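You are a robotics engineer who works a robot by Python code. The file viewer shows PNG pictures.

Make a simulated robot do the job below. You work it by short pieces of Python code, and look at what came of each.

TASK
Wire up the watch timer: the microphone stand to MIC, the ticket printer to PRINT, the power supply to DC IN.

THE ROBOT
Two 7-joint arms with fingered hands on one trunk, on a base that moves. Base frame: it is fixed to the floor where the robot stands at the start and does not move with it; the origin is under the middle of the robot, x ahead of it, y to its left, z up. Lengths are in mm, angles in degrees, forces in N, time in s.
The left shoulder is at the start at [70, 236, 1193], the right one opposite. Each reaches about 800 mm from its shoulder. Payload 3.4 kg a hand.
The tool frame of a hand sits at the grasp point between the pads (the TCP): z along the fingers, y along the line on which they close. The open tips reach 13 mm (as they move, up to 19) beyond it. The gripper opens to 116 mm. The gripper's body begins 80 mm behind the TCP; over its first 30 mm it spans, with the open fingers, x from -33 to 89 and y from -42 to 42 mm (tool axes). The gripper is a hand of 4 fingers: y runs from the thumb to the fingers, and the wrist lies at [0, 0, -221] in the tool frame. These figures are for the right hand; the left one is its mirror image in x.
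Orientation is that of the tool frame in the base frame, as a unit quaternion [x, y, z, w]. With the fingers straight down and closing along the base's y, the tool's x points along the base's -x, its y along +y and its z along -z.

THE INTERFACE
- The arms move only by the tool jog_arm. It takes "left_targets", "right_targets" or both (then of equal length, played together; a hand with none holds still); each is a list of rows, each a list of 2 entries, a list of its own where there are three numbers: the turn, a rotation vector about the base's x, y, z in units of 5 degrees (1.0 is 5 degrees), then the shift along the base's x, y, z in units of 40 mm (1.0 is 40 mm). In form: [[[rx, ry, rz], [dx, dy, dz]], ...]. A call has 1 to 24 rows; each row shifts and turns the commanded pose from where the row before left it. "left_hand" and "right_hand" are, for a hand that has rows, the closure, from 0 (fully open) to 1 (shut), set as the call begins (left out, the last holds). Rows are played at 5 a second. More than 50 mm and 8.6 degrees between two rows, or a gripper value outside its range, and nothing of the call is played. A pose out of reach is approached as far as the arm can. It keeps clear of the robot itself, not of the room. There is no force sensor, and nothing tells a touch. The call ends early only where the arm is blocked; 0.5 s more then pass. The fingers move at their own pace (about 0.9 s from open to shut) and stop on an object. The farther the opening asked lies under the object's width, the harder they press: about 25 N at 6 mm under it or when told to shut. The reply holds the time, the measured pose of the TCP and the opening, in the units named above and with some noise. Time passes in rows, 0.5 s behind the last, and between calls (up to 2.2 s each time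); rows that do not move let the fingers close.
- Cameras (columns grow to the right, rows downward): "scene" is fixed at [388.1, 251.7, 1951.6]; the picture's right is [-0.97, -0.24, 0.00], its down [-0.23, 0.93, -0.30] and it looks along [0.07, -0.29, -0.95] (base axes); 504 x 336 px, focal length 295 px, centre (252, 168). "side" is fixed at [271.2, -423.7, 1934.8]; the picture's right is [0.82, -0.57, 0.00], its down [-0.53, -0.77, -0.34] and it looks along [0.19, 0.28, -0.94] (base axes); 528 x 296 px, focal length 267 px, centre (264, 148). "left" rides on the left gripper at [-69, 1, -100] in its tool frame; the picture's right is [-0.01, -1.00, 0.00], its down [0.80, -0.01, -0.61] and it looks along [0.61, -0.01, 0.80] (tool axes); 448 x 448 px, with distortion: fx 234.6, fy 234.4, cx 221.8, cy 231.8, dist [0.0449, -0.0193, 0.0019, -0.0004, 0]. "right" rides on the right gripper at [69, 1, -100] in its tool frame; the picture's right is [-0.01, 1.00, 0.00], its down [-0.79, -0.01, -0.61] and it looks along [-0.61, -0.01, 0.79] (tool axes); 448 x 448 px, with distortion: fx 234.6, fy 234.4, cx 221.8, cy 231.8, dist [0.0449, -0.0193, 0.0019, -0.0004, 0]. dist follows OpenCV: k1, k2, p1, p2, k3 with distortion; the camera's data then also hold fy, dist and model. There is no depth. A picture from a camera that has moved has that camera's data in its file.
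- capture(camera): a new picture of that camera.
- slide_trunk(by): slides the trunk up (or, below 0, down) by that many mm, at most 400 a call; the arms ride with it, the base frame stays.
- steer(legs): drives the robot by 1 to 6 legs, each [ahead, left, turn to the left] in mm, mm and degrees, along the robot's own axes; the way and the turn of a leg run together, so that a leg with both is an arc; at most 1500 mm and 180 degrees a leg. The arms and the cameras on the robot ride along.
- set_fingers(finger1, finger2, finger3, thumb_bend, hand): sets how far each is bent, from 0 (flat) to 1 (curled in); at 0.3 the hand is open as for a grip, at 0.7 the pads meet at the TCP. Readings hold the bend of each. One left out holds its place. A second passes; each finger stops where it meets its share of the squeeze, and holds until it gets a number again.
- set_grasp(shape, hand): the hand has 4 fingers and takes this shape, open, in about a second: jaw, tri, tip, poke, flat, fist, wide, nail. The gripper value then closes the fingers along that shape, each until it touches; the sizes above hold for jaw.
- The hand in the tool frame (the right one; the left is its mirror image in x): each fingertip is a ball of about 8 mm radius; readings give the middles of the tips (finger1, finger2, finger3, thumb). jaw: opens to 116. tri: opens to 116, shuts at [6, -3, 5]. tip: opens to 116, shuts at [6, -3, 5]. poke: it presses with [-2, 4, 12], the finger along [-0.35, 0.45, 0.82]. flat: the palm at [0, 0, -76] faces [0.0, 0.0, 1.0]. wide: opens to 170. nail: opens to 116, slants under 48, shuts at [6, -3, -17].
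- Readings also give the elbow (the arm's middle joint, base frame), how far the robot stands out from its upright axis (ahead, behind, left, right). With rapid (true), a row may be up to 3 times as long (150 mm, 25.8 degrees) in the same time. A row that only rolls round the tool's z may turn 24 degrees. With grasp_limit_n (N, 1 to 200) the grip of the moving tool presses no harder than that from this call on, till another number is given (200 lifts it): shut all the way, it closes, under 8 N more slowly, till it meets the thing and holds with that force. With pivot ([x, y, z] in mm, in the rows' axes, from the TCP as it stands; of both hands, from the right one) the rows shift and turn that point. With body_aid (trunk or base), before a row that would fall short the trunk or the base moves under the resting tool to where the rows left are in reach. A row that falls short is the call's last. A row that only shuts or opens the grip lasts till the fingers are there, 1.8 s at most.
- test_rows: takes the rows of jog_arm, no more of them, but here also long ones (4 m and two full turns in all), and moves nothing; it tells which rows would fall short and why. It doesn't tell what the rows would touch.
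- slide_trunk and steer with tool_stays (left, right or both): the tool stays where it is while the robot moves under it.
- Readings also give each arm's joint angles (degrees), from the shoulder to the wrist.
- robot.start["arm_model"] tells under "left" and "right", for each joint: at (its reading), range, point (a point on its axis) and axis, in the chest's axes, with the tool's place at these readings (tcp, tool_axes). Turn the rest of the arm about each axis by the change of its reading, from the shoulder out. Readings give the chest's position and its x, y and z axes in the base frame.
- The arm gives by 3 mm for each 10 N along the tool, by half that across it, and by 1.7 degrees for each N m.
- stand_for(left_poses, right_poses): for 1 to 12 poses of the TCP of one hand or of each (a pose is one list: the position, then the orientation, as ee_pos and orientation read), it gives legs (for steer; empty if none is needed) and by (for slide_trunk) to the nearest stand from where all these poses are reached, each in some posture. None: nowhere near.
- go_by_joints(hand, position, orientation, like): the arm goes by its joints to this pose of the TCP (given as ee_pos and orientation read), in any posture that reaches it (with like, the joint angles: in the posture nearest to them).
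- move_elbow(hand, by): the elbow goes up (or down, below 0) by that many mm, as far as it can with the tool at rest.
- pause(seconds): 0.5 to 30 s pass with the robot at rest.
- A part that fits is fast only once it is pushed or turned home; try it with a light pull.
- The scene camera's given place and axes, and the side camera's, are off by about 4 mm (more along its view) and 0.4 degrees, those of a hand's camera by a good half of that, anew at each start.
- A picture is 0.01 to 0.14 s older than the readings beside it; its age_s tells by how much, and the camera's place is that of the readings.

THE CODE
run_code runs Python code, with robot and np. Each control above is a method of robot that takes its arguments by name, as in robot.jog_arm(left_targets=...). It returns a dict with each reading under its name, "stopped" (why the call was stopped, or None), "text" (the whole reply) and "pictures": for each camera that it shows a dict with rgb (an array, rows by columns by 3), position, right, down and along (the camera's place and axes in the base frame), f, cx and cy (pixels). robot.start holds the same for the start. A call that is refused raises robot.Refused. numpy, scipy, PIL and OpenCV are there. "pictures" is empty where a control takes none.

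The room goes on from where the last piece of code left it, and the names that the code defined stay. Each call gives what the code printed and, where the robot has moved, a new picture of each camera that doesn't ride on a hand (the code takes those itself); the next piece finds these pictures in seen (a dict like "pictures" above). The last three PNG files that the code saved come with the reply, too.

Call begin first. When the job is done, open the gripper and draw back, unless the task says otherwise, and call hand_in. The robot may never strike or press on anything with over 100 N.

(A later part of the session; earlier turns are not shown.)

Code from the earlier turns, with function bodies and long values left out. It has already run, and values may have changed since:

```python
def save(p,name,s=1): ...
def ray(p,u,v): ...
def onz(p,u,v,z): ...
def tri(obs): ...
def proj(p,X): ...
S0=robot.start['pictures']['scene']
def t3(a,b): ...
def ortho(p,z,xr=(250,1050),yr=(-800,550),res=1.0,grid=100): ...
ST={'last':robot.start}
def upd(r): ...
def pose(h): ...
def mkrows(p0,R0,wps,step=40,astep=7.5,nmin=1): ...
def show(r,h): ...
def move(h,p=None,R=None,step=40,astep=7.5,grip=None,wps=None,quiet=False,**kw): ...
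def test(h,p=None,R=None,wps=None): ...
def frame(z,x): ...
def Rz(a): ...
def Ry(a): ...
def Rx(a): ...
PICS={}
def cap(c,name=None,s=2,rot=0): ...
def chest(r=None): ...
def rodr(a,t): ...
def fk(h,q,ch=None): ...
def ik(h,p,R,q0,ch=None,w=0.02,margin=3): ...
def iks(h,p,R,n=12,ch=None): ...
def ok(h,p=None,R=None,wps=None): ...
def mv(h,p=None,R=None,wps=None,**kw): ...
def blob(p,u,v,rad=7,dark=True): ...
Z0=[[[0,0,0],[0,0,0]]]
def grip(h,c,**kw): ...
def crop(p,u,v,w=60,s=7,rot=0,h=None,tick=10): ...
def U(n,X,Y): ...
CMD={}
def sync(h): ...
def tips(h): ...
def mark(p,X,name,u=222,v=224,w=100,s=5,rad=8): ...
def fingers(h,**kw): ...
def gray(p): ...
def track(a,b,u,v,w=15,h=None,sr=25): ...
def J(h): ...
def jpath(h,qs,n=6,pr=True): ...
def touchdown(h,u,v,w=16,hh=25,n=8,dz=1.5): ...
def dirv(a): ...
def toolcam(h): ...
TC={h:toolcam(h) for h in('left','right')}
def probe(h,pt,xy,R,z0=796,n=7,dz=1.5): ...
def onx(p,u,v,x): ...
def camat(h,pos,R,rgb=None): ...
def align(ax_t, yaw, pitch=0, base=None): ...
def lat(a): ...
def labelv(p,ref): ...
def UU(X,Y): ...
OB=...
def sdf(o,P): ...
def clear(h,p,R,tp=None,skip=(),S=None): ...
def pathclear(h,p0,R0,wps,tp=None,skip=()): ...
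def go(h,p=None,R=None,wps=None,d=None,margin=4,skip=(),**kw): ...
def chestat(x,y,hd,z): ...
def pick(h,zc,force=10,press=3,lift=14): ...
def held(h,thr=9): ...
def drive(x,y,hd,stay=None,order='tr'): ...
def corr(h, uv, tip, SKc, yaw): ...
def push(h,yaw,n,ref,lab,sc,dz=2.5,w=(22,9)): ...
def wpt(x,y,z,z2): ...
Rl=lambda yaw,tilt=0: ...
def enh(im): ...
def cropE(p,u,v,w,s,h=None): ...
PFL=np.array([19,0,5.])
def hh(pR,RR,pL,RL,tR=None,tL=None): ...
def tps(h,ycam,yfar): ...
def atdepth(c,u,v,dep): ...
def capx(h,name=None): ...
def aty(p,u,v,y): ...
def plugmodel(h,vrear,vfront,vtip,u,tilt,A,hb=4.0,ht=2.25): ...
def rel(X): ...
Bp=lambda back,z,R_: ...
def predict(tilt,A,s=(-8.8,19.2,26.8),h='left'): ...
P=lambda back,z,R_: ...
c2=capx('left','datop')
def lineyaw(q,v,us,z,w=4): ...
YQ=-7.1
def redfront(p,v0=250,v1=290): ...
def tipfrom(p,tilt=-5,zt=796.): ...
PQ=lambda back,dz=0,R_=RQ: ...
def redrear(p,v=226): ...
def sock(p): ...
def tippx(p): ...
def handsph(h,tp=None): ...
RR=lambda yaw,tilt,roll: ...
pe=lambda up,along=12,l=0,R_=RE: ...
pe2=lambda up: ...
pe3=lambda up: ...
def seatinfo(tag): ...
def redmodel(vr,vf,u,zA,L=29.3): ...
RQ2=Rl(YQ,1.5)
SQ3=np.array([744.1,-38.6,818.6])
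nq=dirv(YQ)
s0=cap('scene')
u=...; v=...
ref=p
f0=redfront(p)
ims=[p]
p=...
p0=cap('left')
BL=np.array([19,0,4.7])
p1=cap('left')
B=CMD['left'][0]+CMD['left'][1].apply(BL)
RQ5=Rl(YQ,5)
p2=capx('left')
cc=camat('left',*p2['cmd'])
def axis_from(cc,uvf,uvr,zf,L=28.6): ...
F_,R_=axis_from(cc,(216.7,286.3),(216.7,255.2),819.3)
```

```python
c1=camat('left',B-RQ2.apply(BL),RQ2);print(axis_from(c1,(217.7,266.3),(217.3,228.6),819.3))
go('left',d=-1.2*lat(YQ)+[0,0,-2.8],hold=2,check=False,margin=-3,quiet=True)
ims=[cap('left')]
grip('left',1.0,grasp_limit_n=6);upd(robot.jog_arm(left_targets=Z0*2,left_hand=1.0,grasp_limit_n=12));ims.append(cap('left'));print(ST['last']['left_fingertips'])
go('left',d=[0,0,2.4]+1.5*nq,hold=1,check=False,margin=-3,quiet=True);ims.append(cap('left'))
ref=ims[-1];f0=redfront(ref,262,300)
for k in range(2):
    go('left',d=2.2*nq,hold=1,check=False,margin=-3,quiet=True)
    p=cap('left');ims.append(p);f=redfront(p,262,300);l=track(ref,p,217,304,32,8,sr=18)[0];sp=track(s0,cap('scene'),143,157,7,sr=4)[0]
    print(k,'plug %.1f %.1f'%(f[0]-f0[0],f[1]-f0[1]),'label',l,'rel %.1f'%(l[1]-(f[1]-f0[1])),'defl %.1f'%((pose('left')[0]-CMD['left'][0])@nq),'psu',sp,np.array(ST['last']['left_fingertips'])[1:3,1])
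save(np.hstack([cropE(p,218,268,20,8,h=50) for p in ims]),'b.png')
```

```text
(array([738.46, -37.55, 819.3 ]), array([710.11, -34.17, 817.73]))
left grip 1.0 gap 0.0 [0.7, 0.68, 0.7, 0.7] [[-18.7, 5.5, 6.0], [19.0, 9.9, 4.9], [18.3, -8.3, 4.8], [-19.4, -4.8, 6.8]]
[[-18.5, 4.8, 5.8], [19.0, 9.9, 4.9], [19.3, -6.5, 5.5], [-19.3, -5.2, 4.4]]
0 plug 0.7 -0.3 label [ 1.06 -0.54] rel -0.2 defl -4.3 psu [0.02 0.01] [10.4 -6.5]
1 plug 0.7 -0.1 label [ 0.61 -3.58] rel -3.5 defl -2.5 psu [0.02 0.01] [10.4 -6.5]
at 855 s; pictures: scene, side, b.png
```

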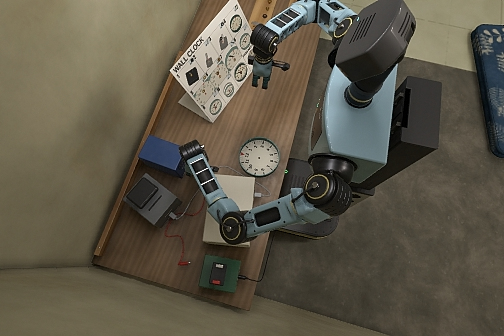

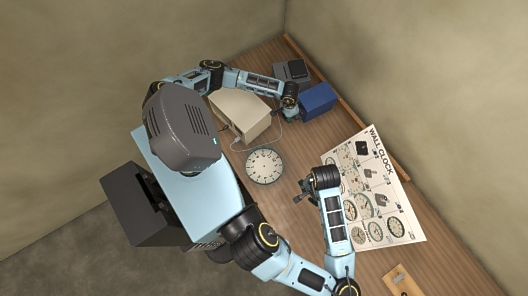

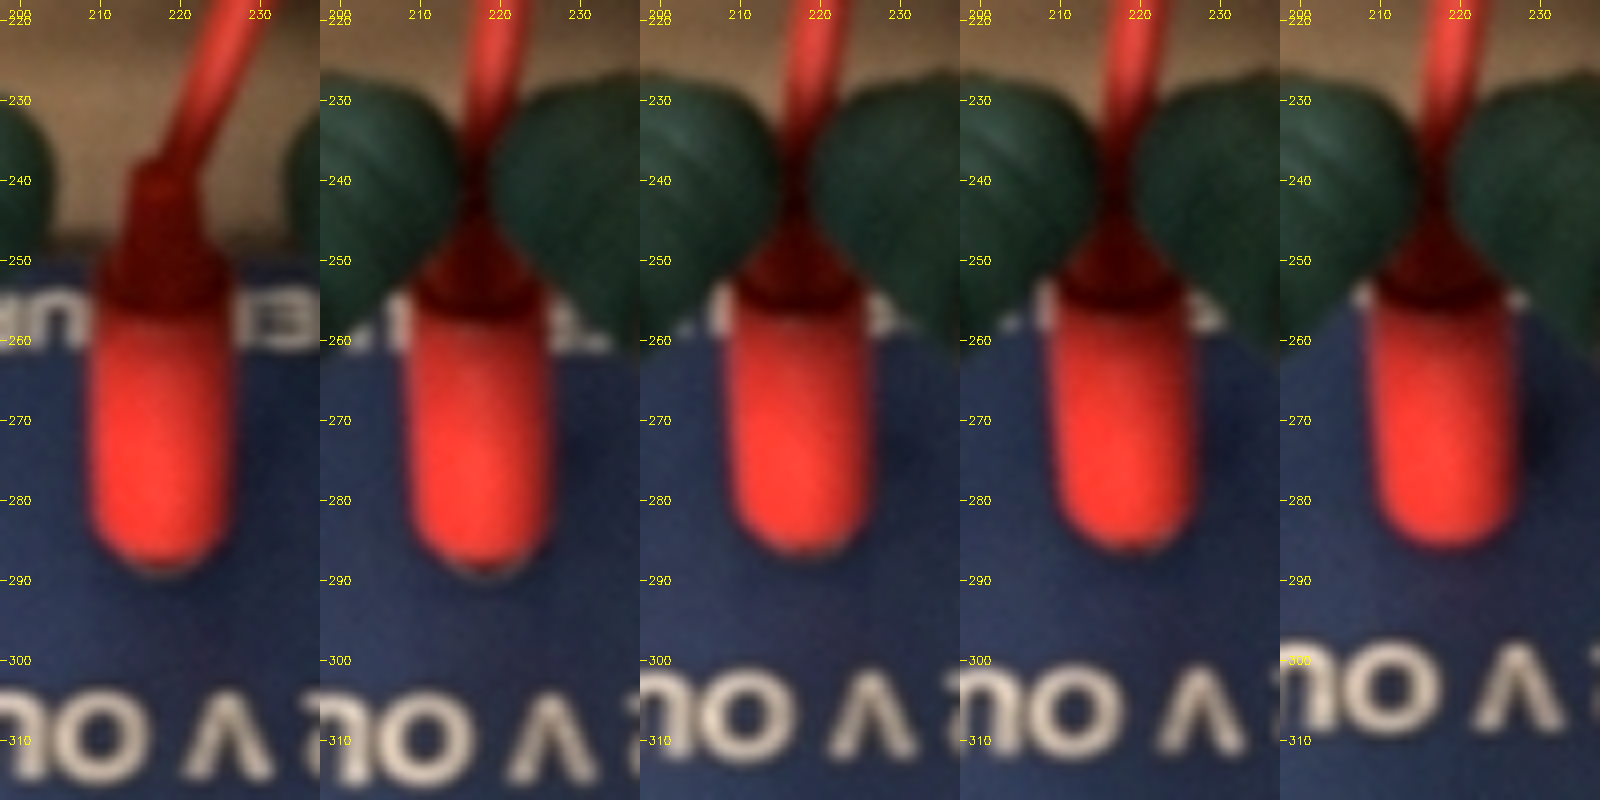

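```python
ims=[p];last=-3.5
for k in range(5):
    go('left',d=1.7*nq,hold=1,check=False,margin=-3,quiet=True)
    p=cap('left');ims.append(p);f=redfront(p,262,300);l=track(ref,p,217,304,32,8,sr=18)[0];sp=track(s0,cap('scene'),143,157,7,sr=4)[0]
    print(k,'plug %.1f %.1f'%(f[0]-f0[0],f[1]-f0[1]),'label',l,'rel %.1f'%(l[1]-(f[1]-f0[1])),'defl %.1f'%((pose('left')[0]-CMD['left'][0])@nq),'psu',sp,np.array(ST['last']['left_fingertips'])[1:3,1])
    if abs(f[1]-f0[1])>3 or np.abs(sp).max()>0.25:break
save(np.hstack([cropE(p,218,268,18,8,h=50) for p in ims]),'a.png')
```

```text
0 plug 0.9 0.2 label [ 0.79 -3.91] rel -4.1 defl -3.2 psu [0.01 0.02] [10.4 -6.5]
1 plug 0.3 -0.2 label [-0.01 -4.44] rel -4.3 defl -4.4 psu [0.01 0.02] [10.4 -6.5]
2 plug 0.9 -0.1 label [ 0.62 -4.4 ] rel -4.3 defl -6.3 psu [0.01 0.02] [10.4 -6.5]
3 plug 0.8 -0.0 label [ 0.55 -4.17] rel -4.1 defl -5.6 psu [-0.04  0.02] [ 9.3 -8. ]
4 plug 0.7 0.4 label [ 0.24 -3.79] rel -4.2 defl -7.2 psu [-0.05  0.01] [ 9.3 -8. ]
at 868 s; pictures: scene, side, a.png
```

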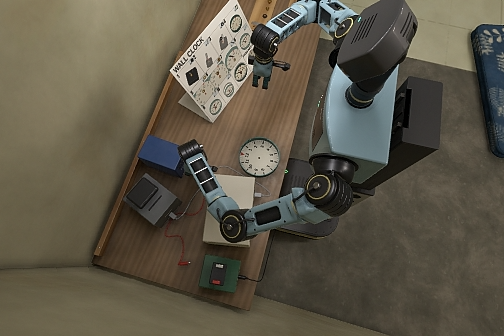

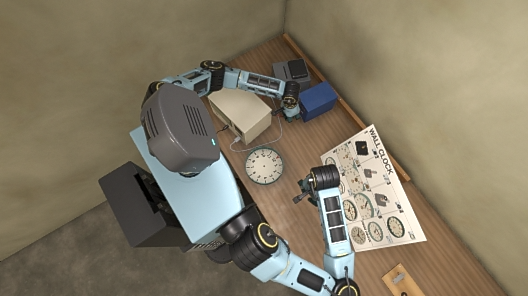

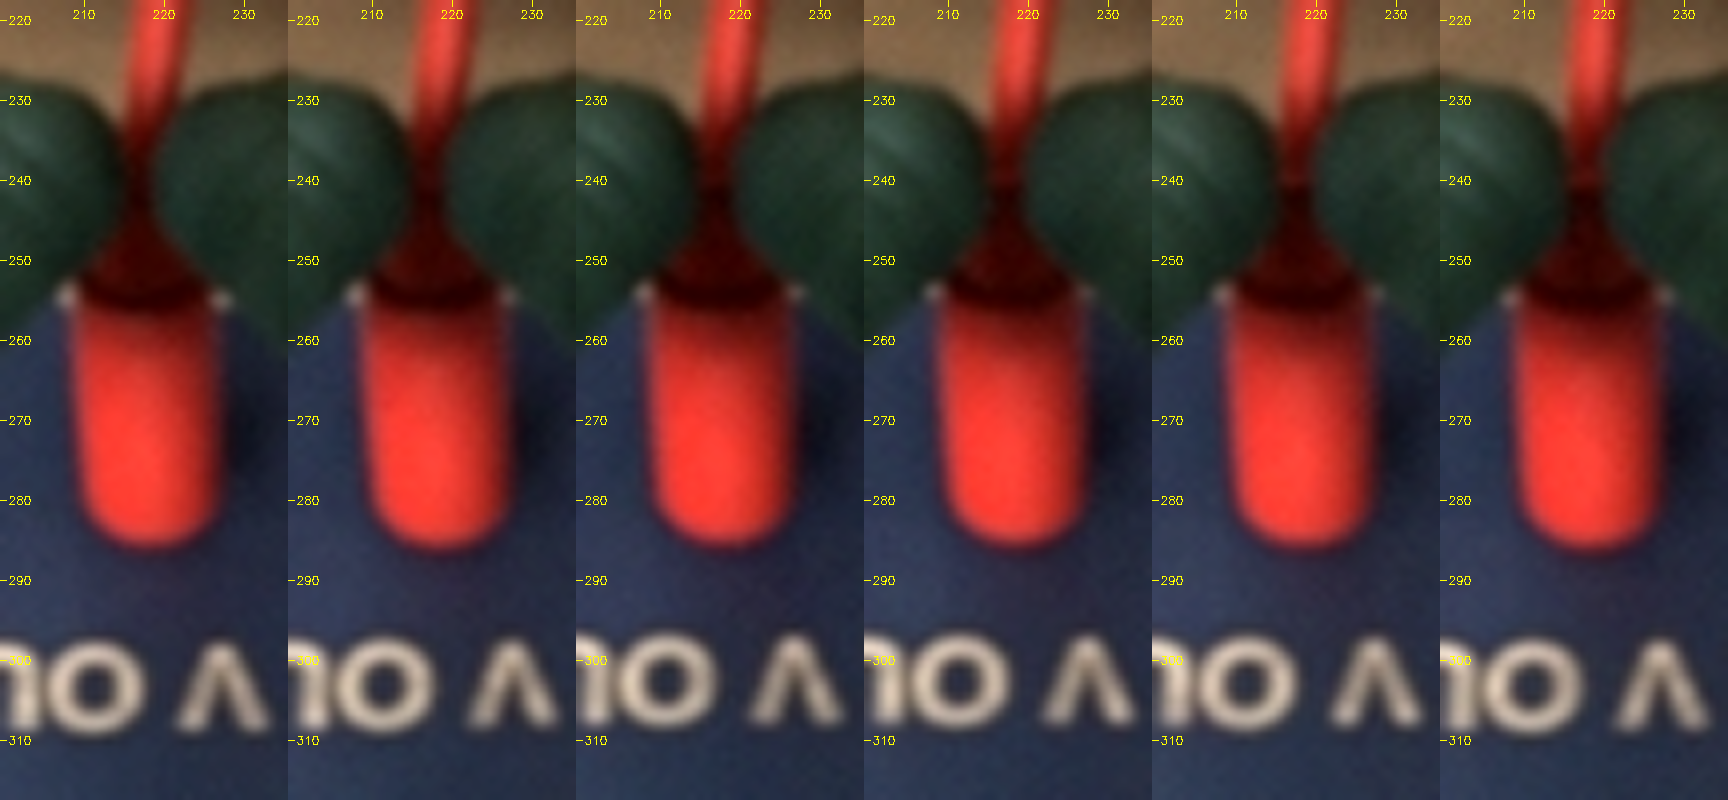

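```python
for k in range(3):
    go('left',d=-2.7*nq,hold=1,check=False,margin=-3,quiet=True)
    p=cap('left');f=redfront(p,262,300);l=track(ref,p,217,304,32,8,sr=18)[0]
    print(k,'plug %.1f'%(f[1]-f0[1]),'rel %.1f'%(l[1]-(f[1]-f0[1])),'defl %.1f'%((pose('left')[0]-CMD['left'][0])@nq))
go('left',d=1.5*nq,hold=1,check=False,margin=-3,quiet=True)
grip('left',0.74,grasp_limit_n=200)
c0=capx('left')
p0=CMD['left'][0].copy()
go('left',p0+[0,0,50]-3*nq,Rl(YQ,2),step=12,margin=0)
Rt_=Rl(YQ,-27);ct_=SQ3-22*nq+[0,0,235];pt=ct_-Rt_.apply(TC['left']['position']);print(pt,clear('left',pt,Rt_)[:2])
go('left',wps=[(p0+[0,0,115],Rl(YQ,0)),(pt,Rt_)],step=20,hold=2)
c2=capx('left','psutop');u,v=proj(c2,SQ3+[-2,0,5])[0]
save(np.hstack([cropE(c0,220,265,40,8,h=50),cropE(c2,u,v-8,32,10,h=40)]),'b.png')
```

```text
0 plug 0.7 rel -4.1 defl -4.4
1 plug 0.4 rel -4.2 defl -2.3
2 plug 0.4 rel -4.6 defl -0.5
left grip 0.74 gap 30.7 [0.6, 0.59, 0.59, 0.59] [[-19.1, 23.2, 5.0], [18.5, 22.6, 4.9], [19.3, -24.9, 5.3], [-19.3, -23.0, 3.3]]
left t 877.4 cmd [690.09 -31.68 871.72] meas-cmd [-0.79  0.08  0.38] rot [0.01 0.05 0.22] gap 30.7 J [  53.   30.  -66.   85. -123.   88.  131.] elb [ 456.  175. 1115.]
[739.74 -38.72 928.85] [(8.0, 'psu', 'tip2'), (69.0, 'backwall', 'wristj')]
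Traceback (most recent call last):
  File "code190", line 11, in <module>
    go('left',wps=[(p0+[0,0,115],Rl(YQ,0)),(pt,Rt_)],step=20,hold=2)
    ~~^^^^^^^^^^^^^^^^^^^^^^^^^^^^^^^^^^^^^^^^^^^^^^^^^^^^^^^^^^^^^^
  File "code71", line 65, in go
    return _go(h,wps=wps,**kw)
  File "code25", line 12, in go
    raise RuntimeError(t['text'].split('\n')[0])
RuntimeError: left hand would fall short: row 2 (row 2: the arm is stretched; short by 10.0 mm and 5.0 degrees; no clear posture reaches the last pose from here; it does with the base 100.0 mm ahead and 0.0 to the left; it does with the tool turned by [16.0, -23.0, -10.0] degrees about the base axes; with body_aid the robot looks for a place from which the rows are in reach)
at 877 s; pictures: scene, side
```

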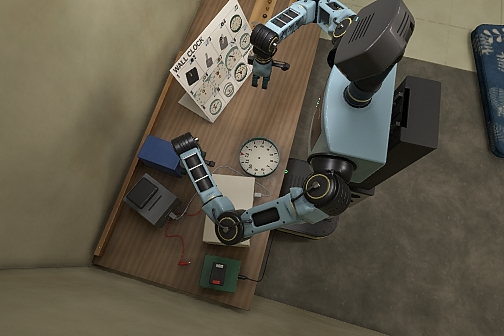

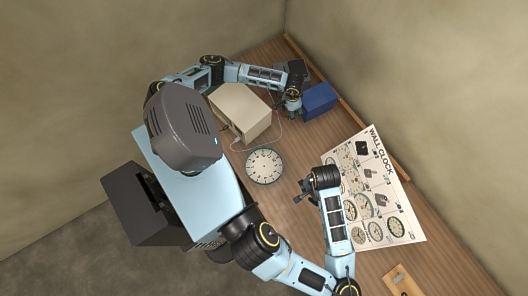

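```python
Rt_=Rl(YQ-90,0);ct_=SQ3-9*nq+95*lat(YQ)+[0,0,205];pt=ct_-Rt_.apply(TC['left']['position']);print(pt,clear('left',pt,Rt_)[:2])
go('left',wps=[(p0+[0,0,110],Rl(YQ,0)),(pt,Rt_)],step=20,astep=8.4,hold=2,grip=0.6)
c2=capx('left','psutop');u,v=proj(c2,SQ3+[-2,0,1])[0]
save(np.hstack([cropE(c0,220,265,40,8,h=50),cropE(c2,u-10,v,32,10,h=40)]),'b.png');save(c2['rgb'],'a.png',2)
```

```text
[737.31 -14.98 920.48] [(7.7, 'psu', 'tip2'), (72.6, 'timer', 'f0.1')]
left t 880.9 cmd [737.31 -14.98 920.48] meas-cmd [-2.01  1.38  0.32] rot [ 0.16 -0.01  0.37] gap 46.2 J [  66.   28.  -73.   73. -111.   89.   35.] elb [ 491.  167. 1161.]
at 881 s; pictures: scene, side, b.png, a.png
```

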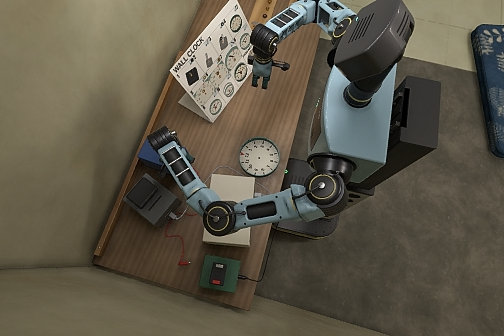

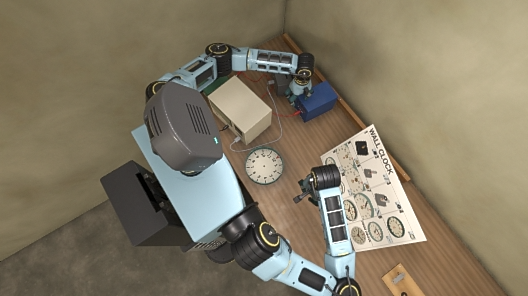

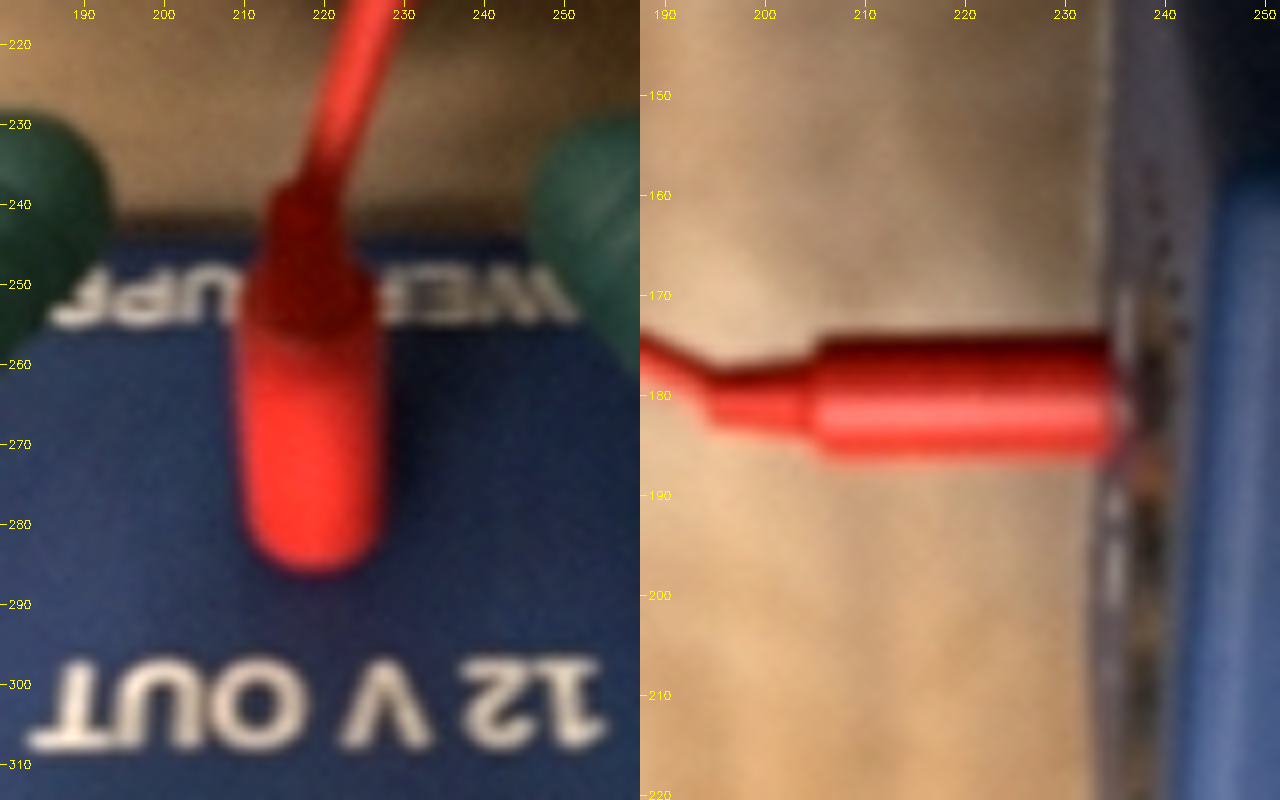

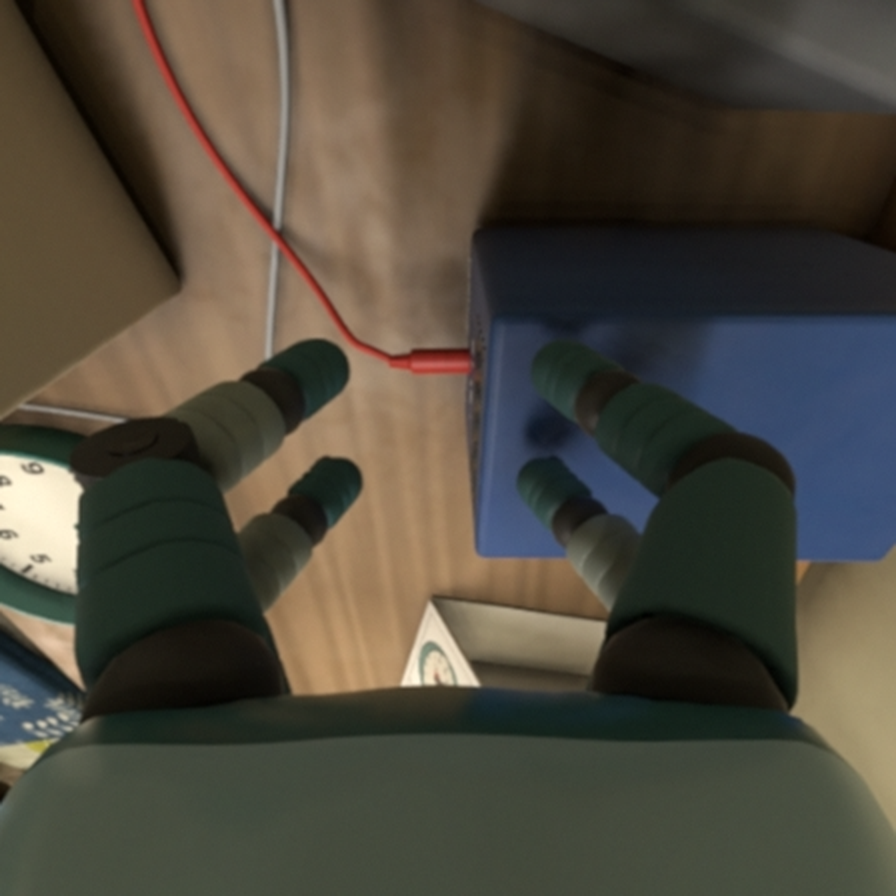

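```python
ims=[]
for sft in(3,7,10,13):
    go('left',pt+sft*nq+[0,0,-3],Rt_,step=5,hold=2,check=False,margin=2,quiet=True)
    fr=[cap('left') for _ in range(4)];p=dict(fr[0]);p['rgb']=np.mean([f['rgb'] for f in fr],0).astype(np.uint8);ims.append(p)
save(np.hstack([cropE(p,229-1.1*sft,182,14,16,h=24) for p,sft in zip(ims,(3,7,10,13))]),'a.png')
```

```text
at 884 s; pictures: scene, side, a.png
```

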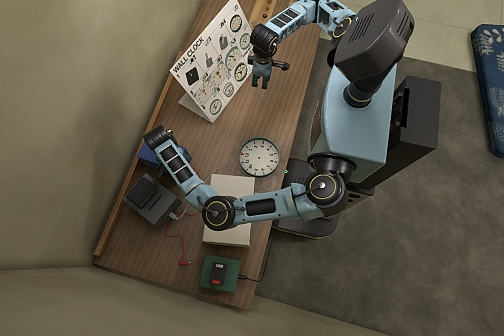

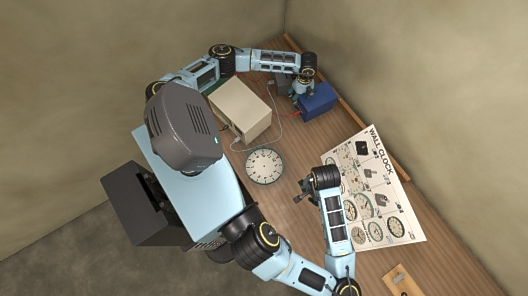

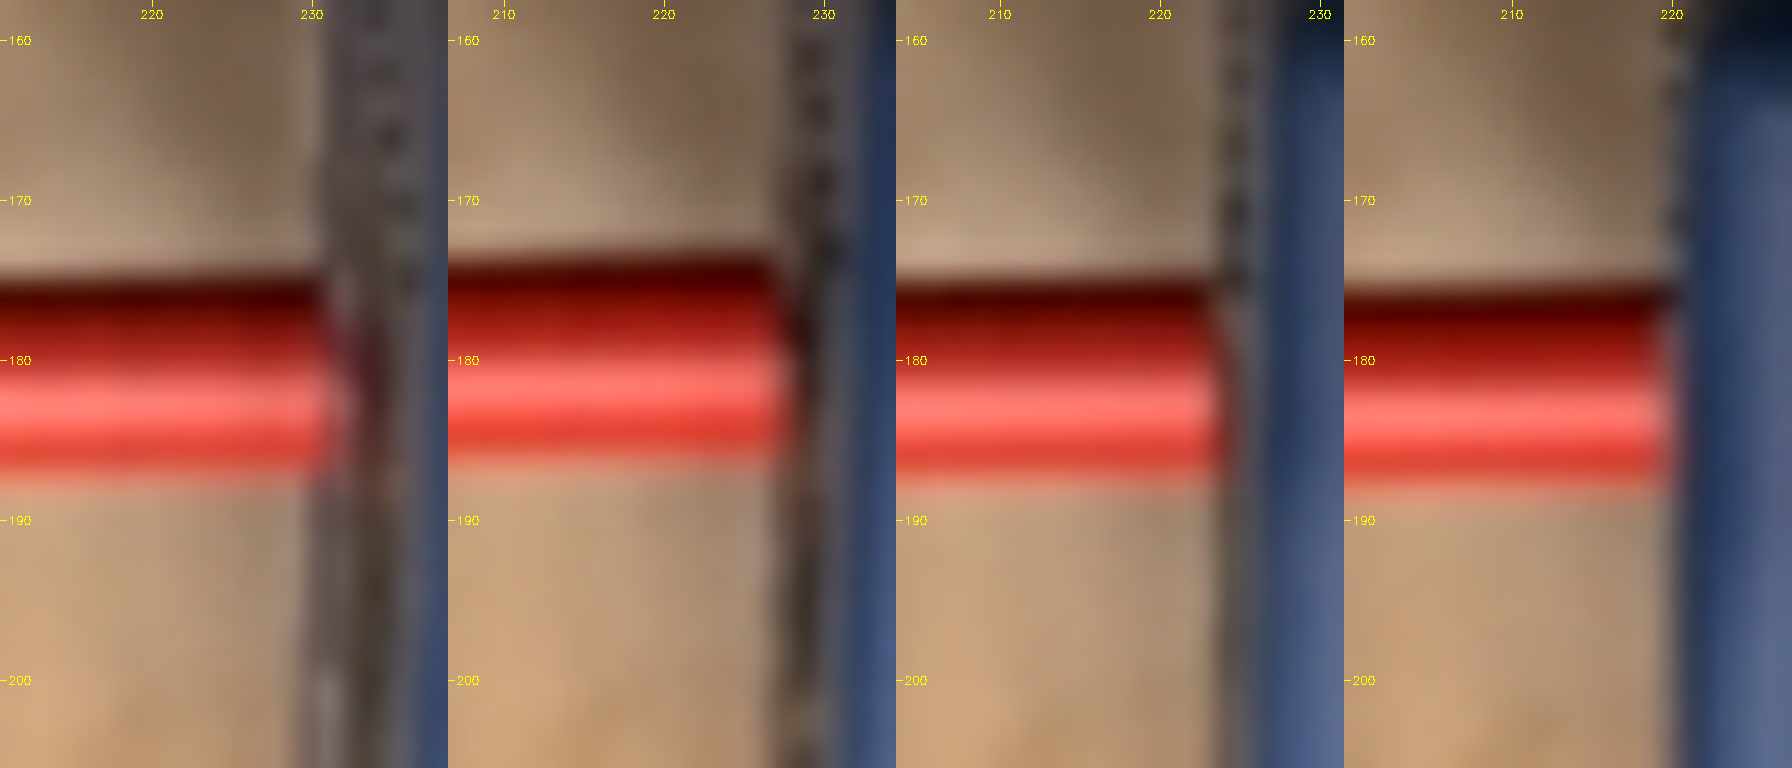

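```python
OB['psuplug']={'c':[724,-35.5],'yaw':-7,'h':[20,7],'z':(781,827)}
go('left',wps=[([720,0,975],Rl(-70,0)),([640,100,1000],Rl(0,5))],step=35,astep=8.4,grip=0.45)
drive(30,-185,0)
RP_=Rl(7,10);o=OB['timer'];fc=np.r_[o['c'],818]-80*dirv(o['yaw'])
pP=fc-22*dirv(7)-RP_.apply(PFL);print(fc,pP,clear('left',pP,RP_)[:3])
go('left',wps=[(pP+[-5,0,175],RP_),(pP+[-5,0,50],RP_)],step=30,hold=2)
c=capx('left','tf');save(c['rgb'],'a.png',2)
```

```text
left t 887.0 cmd [ 640.  100. 1000.] meas-cmd [-2.1  0.4  0.2] rot [0.22 0.19 0.24] gap 63.2 J [  55.   62.  -56.  113. -107.   95.  135.] elb [ 382.  292. 1182.]
base [33.4, -182.9, 0.3] stopped None out [490.0, 263.0, 541.0, 529.0] t 888.8
left t 888.8 pos [488.5, 90.4, 1001.2] q [0.999, 0.002, 0.043, -0.001] gap 63.2 J [55.4, 62.3, -55.9, 113.0, -106.7, 94.9, 134.6] elb [232.0, 285.3, 1182.9] stopped: None
right t 888.8 pos [360.6, -385.5, 1000.6] q [0.003, 1.0, 0.001, 0.002] gap 18.5 J [35.8, 57.8, -41.9, 138.7, -108.8, 107.9, 156.6] elb [215.0, -641.6, 1138.4] stopped: None
[431.05  97.07 818.  ] [389.78  92.   819.62] [(12.3, 'timer', 'tip2'), (23.0, 'table', 'tip0'), (103.2, 'dial', 'f1.1')]
left t 891.5 cmd [384.78  92.   869.62] meas-cmd [-0.68  0.8  -1.02] rot [-0.05 -0.01  0.13] gap 63.6 J [  32.   76.  -65.  130. -131.   69.  155.] elb [ 160.  309. 1186.]
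at 892 s; pictures: scene, side, a.png
```

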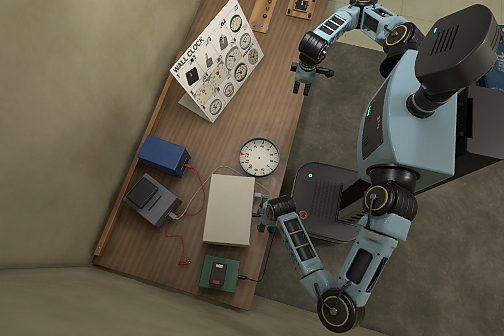

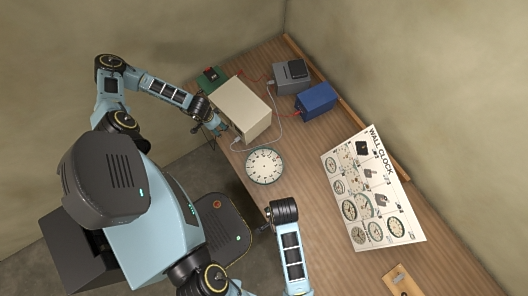

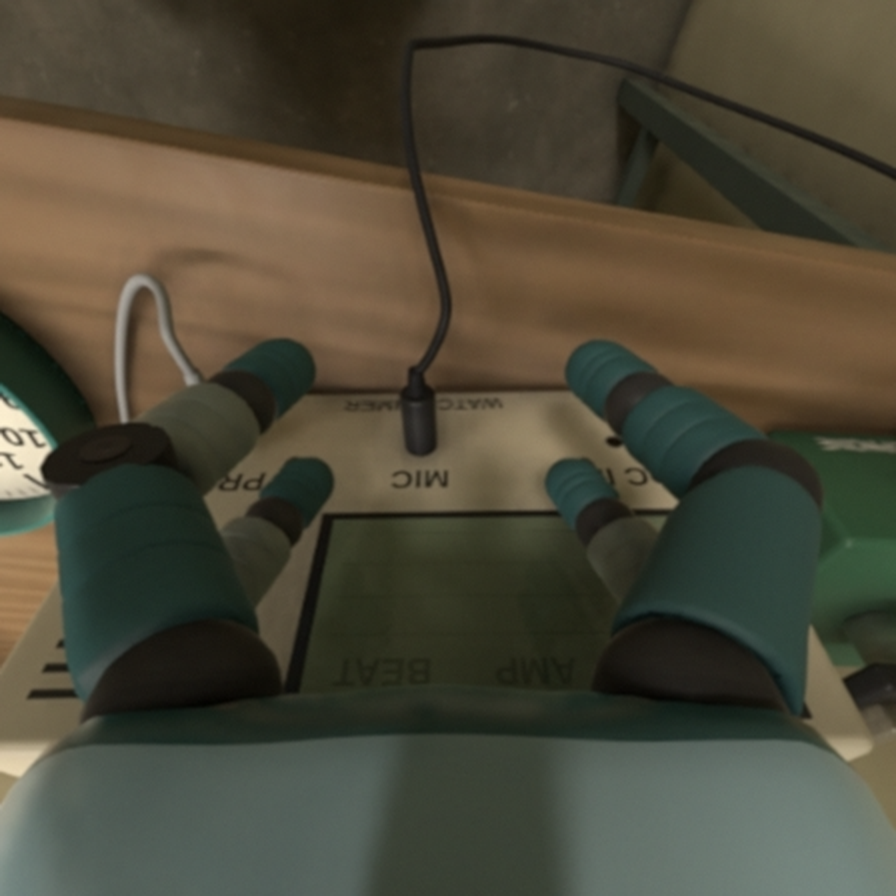

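```python
c=PICS['tf'];M=onz(c,211.3,226.5,826);D=onz(c,307,220.5,820.3);print(M,D,np.degrees(np.arctan2(*(D-M)[[1,0]]))-90)
yw0=9;fc=np.r_[M[:2],818]
R0_=Rl(yw0,10);R1_=Rl(4.9,10)
b0=fc-22*dirv(yw0);b1=np.array([499.3,106.5,818])+1.5*dirv(4.9)
go('left',b0-R0_.apply(PFL),R0_,step=15,hold=1)
ims=[cap('left')]
bm=b0+0.55*(b1-b0);Rm=Rl(7,10)
go('left',bm-Rm.apply(PFL),Rm,step=4,skip=('timer',),hold=1);ims.append(cap('left'))
save(np.hstack([p['rgb'] for p in ims]),'a.png',2)
```

```text
[431.48  93.69 826.  ] [419.68 170.94 820.3 ] 8.68318502825528
left t 893.1 cmd [390.41  87.18 819.62] meas-cmd [ 0.59 -0.38 -2.32] rot [-0.14  0.32  0.2 ] gap 63.6 J [  30.   69.  -70.  122. -137.   66.  158.] elb [ 175.  298. 1157.]
left t 896.2 cmd [440.39  96.87 819.62] meas-cmd [-6.29 -1.67 -0.22] rot [-0.01  0.81  0.48] gap 63.4 J [  34.   64.  -68.  112. -131.   67.  148.] elb [ 190.  288. 1144.]
at 896 s; pictures: scene, side, a.png
```

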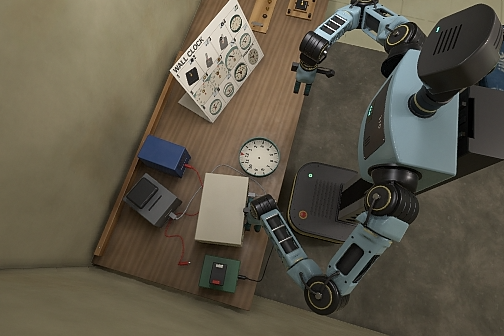

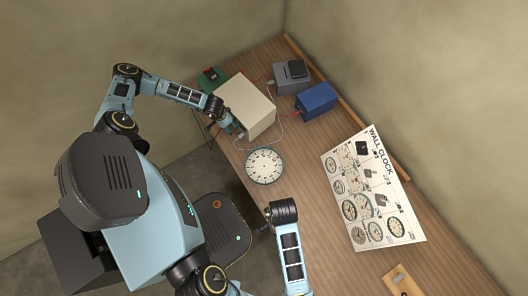

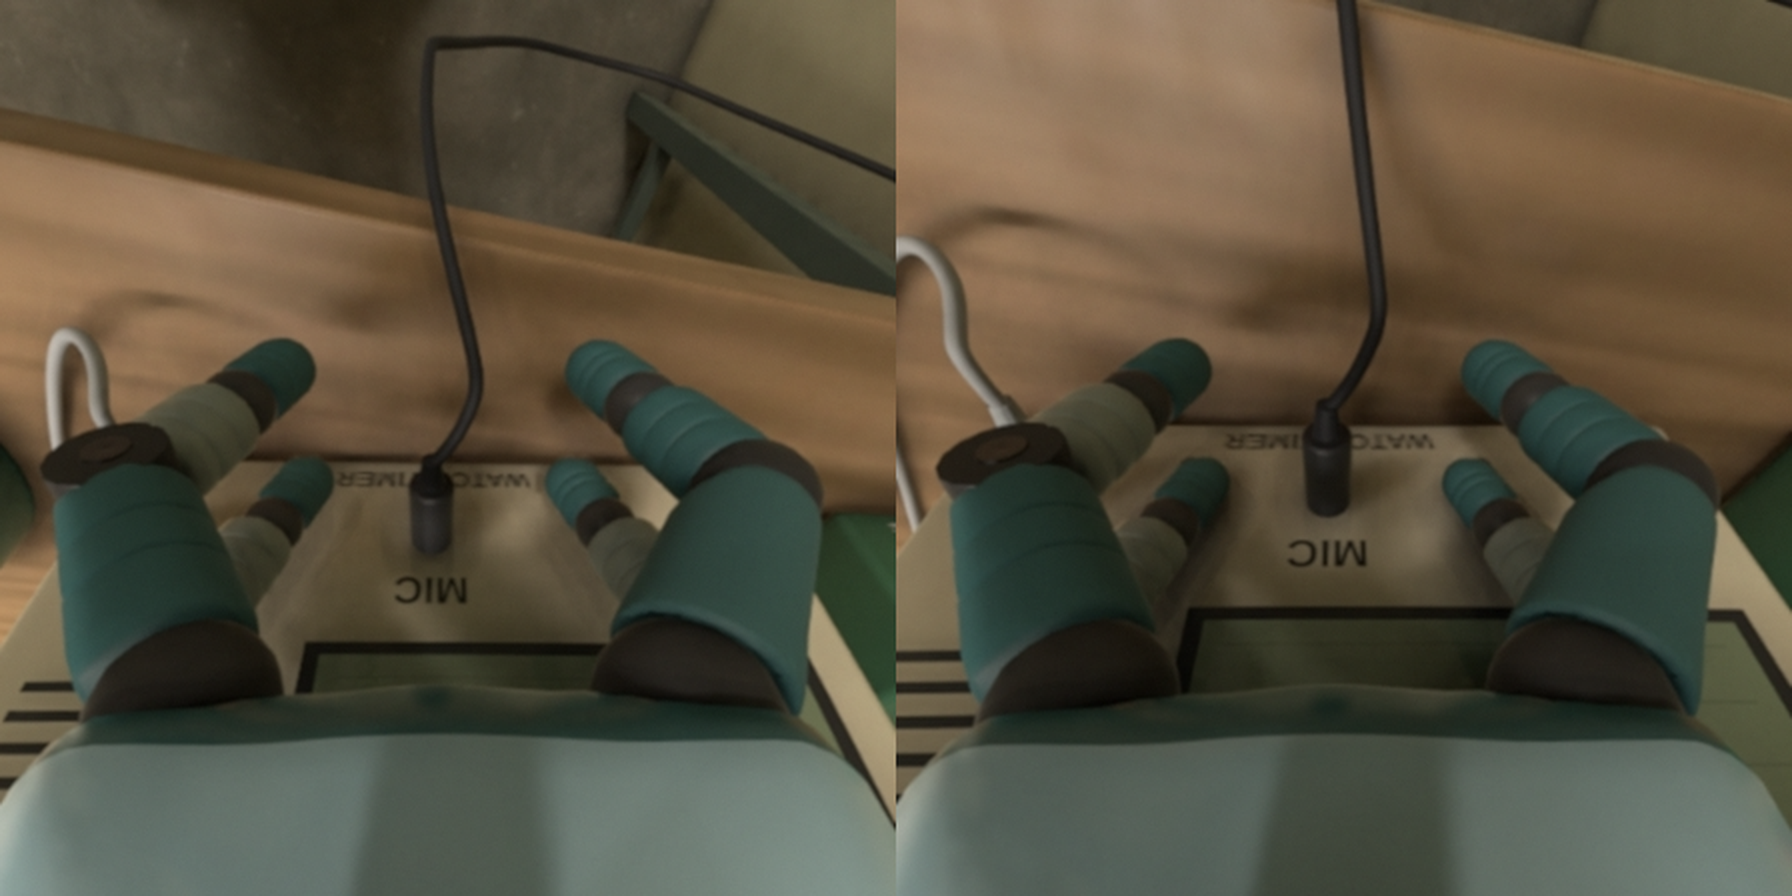

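```python
b1=b1+[0,4,0]
go('left',b1-R1_.apply(PFL),R1_,step=4,skip=('timer',),hold=1)
go('left',d=-16*dirv(4.9),step=6,skip=('timer',))
OB['timer']['c']=[583,114];OB['timer']['yaw']=5.2
go('left',d=[-8,0,50],step=15,hold=2)
c=capx('left','tf2');s=cap('scene');d=cap('side')
save(c['rgb'],'a.png',2)
save(np.hstack([ortho(S0,926,(420,760),(-80,400),0.6,50),ortho(s,926,(420,760),(-80,400),0.6,50)]),'b.png')
save(ortho(s,786,(300,960),(-260,470),0.6,50),'c.png')
```

```text
left t 899.0 cmd [481.29 108.96 819.62] meas-cmd [-8.09 -2.06  1.28] rot [ 0.12  0.71 -0.05] gap 64.1 J [  38.   60.  -66.  103. -127.   67.  139.] elb [ 206.  278. 1137.]
left t 900.2 cmd [465.34 107.59 819.62] meas-cmd [-0.34 -1.09  0.48] rot [0.22 0.13 0.41] gap 64.0 J [  36.   62.  -66.  106. -128.   66.  142.] elb [ 199.  282. 1142.]
left t 901.5 cmd [457.34 107.59 869.62] meas-cmd [ 0.06 -1.09  0.28] rot [0.22 0.13 0.41] gap 64.0 J [  38.   67.  -63.  115. -124.   72.  143.] elb [ 193.  298. 1164.]
at 901 s; pictures: scene, side, a.png, b.png, c.png
```

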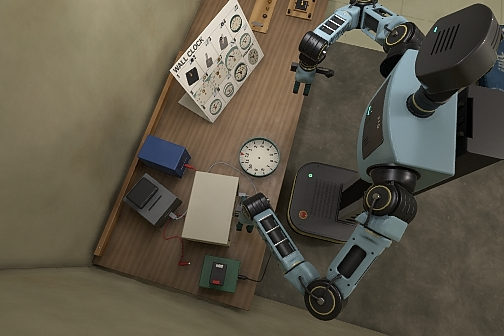

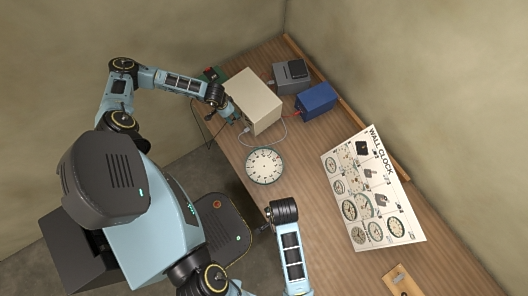

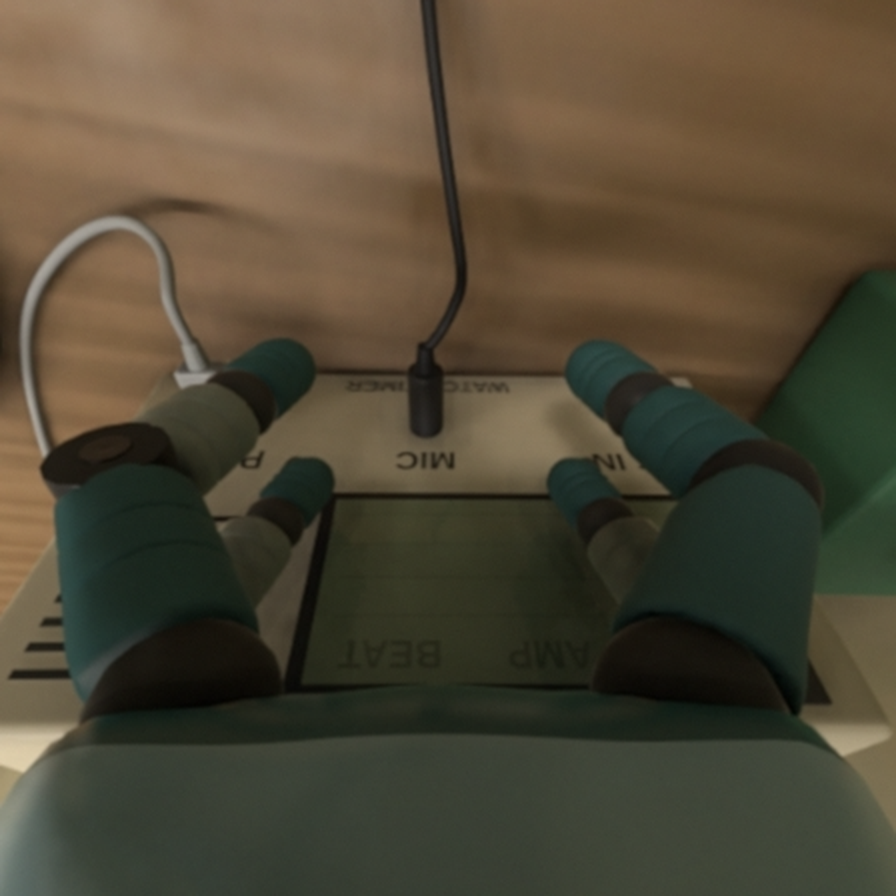

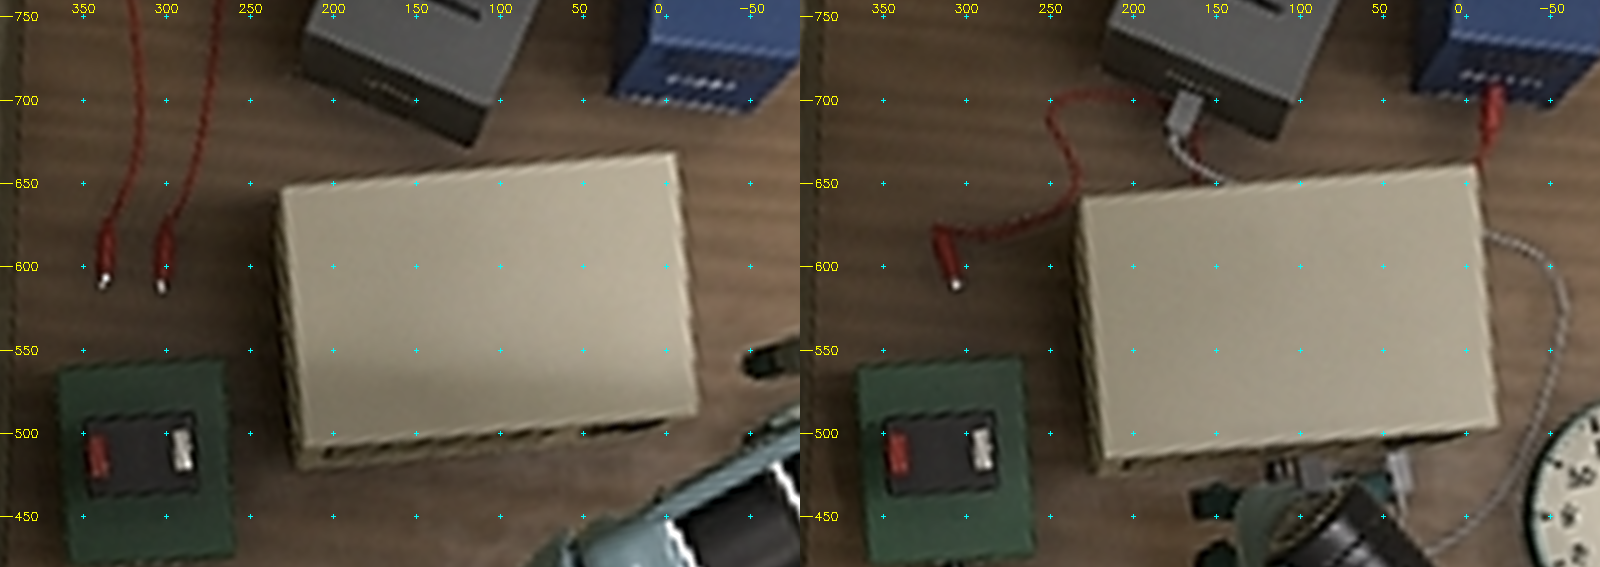

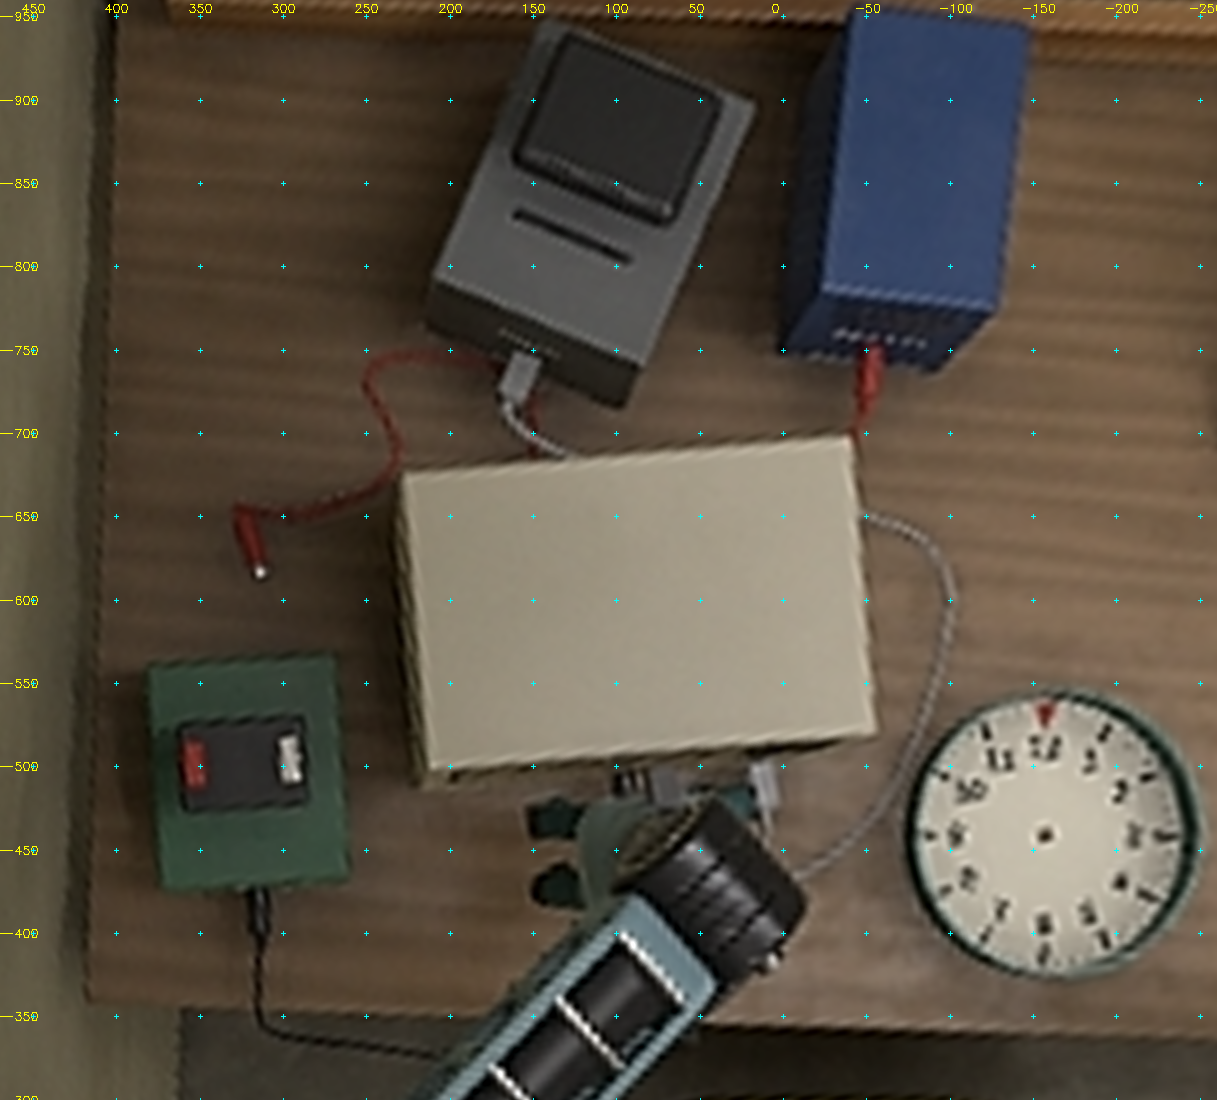

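```python
OB['timer']['c']=[580,114];OB['timer']['yaw']=4.7
OB['micplug']={'c':[480,104],'yaw':4.7,'h':[20,8],'z':(781,828)}
go('left',[440,150,985],Rl(5,3),step=30)
drive(150,-176,0)
YC=4.7;nc=dirv(YC);SC=np.array([580,114,820.3])-80*nc+79*lat(YC);print(SC)
RC=Rl(YC,2);tipD=np.array([44.9,0,5.4])
PC=lambda back,z,R_=RC:SC*[1,1,0]+[0,0,z]-back*nc-R_.apply(tipD)
print(clear('left',PC(10,820),RC,tps('left',20,20))[:3])
go('left',wps=[(PC(12,975),RC),(PC(10,905),RC)],step=25,hold=2,grip=0.72);q1=capx('left','c1')
go('left',PC(32,850),RC,step=20,hold=2);q2=capx('left','c2')
go('left',wps=[(PC(14,817),RC),(PC(8,820.3),RC)],step=12,hold=2);q3=capx('left','c3')
save(np.hstack([q['rgb'] for q in(q1,q2,q3)]),'a.png',1.4)
uvs=[proj(q,SC)[0] for q in(q1,q2,q3)];print(uvs,ST['last']['stands out'])
save(np.hstack([cropE(q,u,v+8,30,9) for q,(u,v) in zip((q1,q2,q3),uvs)]),'b.png')
```

```text
left t 903.0 cmd [440. 150. 985.] meas-cmd [-0.5 -0.4 -0.3] rot [-0.36 -0.11  0.26] gap 64.0 J [  47.   78.  -53.  120. -102.   86.  134.] elb [ 172.  315. 1217.]
base [152.9, -180.3, 0.2] stopped None out [450.0, 263.0, 569.0, 528.0] t 904.8
left t 904.8 pos [562.2, 155.2, 984.2] q [0.999, 0.047, 0.026, 0.001] gap 64.0 J [46.8, 78.3, -53.0, 119.6, -101.7, 86.7, 133.8] elb [291.8, 322.0, 1216.2] stopped: None
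right t 904.8 pos [484.4, -378.7, 998.3] q [0.002, 1.0, 0.0, -0.001] gap 18.5 J [35.7, 57.7, -42.0, 138.4, -109.0, 107.7, 156.5] elb [336.7, -635.1, 1137.3] stopped: None
[493.8  186.18 820.3 ]
[(17.0, 'timer', 'lamp'), (24.1, 'stand', 'f2.1'), (26.5, 'micplug', 'f1.1')]
left t 907.1 cmd [438.92 181.67 908.83] meas-cmd [-1.72 -0.17 -0.53] rot [ 0.04 -0.18 -0.11] gap 31.8 J [  33.  102.  -67.  136. -110.   59.  137.] elb [ 215.  328. 1290.]
left t 908.3 cmd [416.99 179.87 853.83] meas-cmd [-2.79 -0.27  2.37] rot [ 0.04 -0.18 -0.11] gap 31.8 J [  27.   98.  -73.  133. -122.   52.  143.] elb [ 223.  328. 1267.]
left t 910.0 cmd [440.91 181.83 824.13] meas-cmd [-1.91 -0.43  0.97] rot [ 0.15 -0.17  0.  ] gap 31.8 J [  27.   90.  -72.  125. -122.   53.  141.] elb [ 241.  330. 1237.]
[array([218.13, 214.48]), array([218.49, 269.97]), array([216.49, 283.78])] [374.0, 263.0, 574.0, 528.0]
at 910 s; pictures: scene, side, a.png, b.png
```

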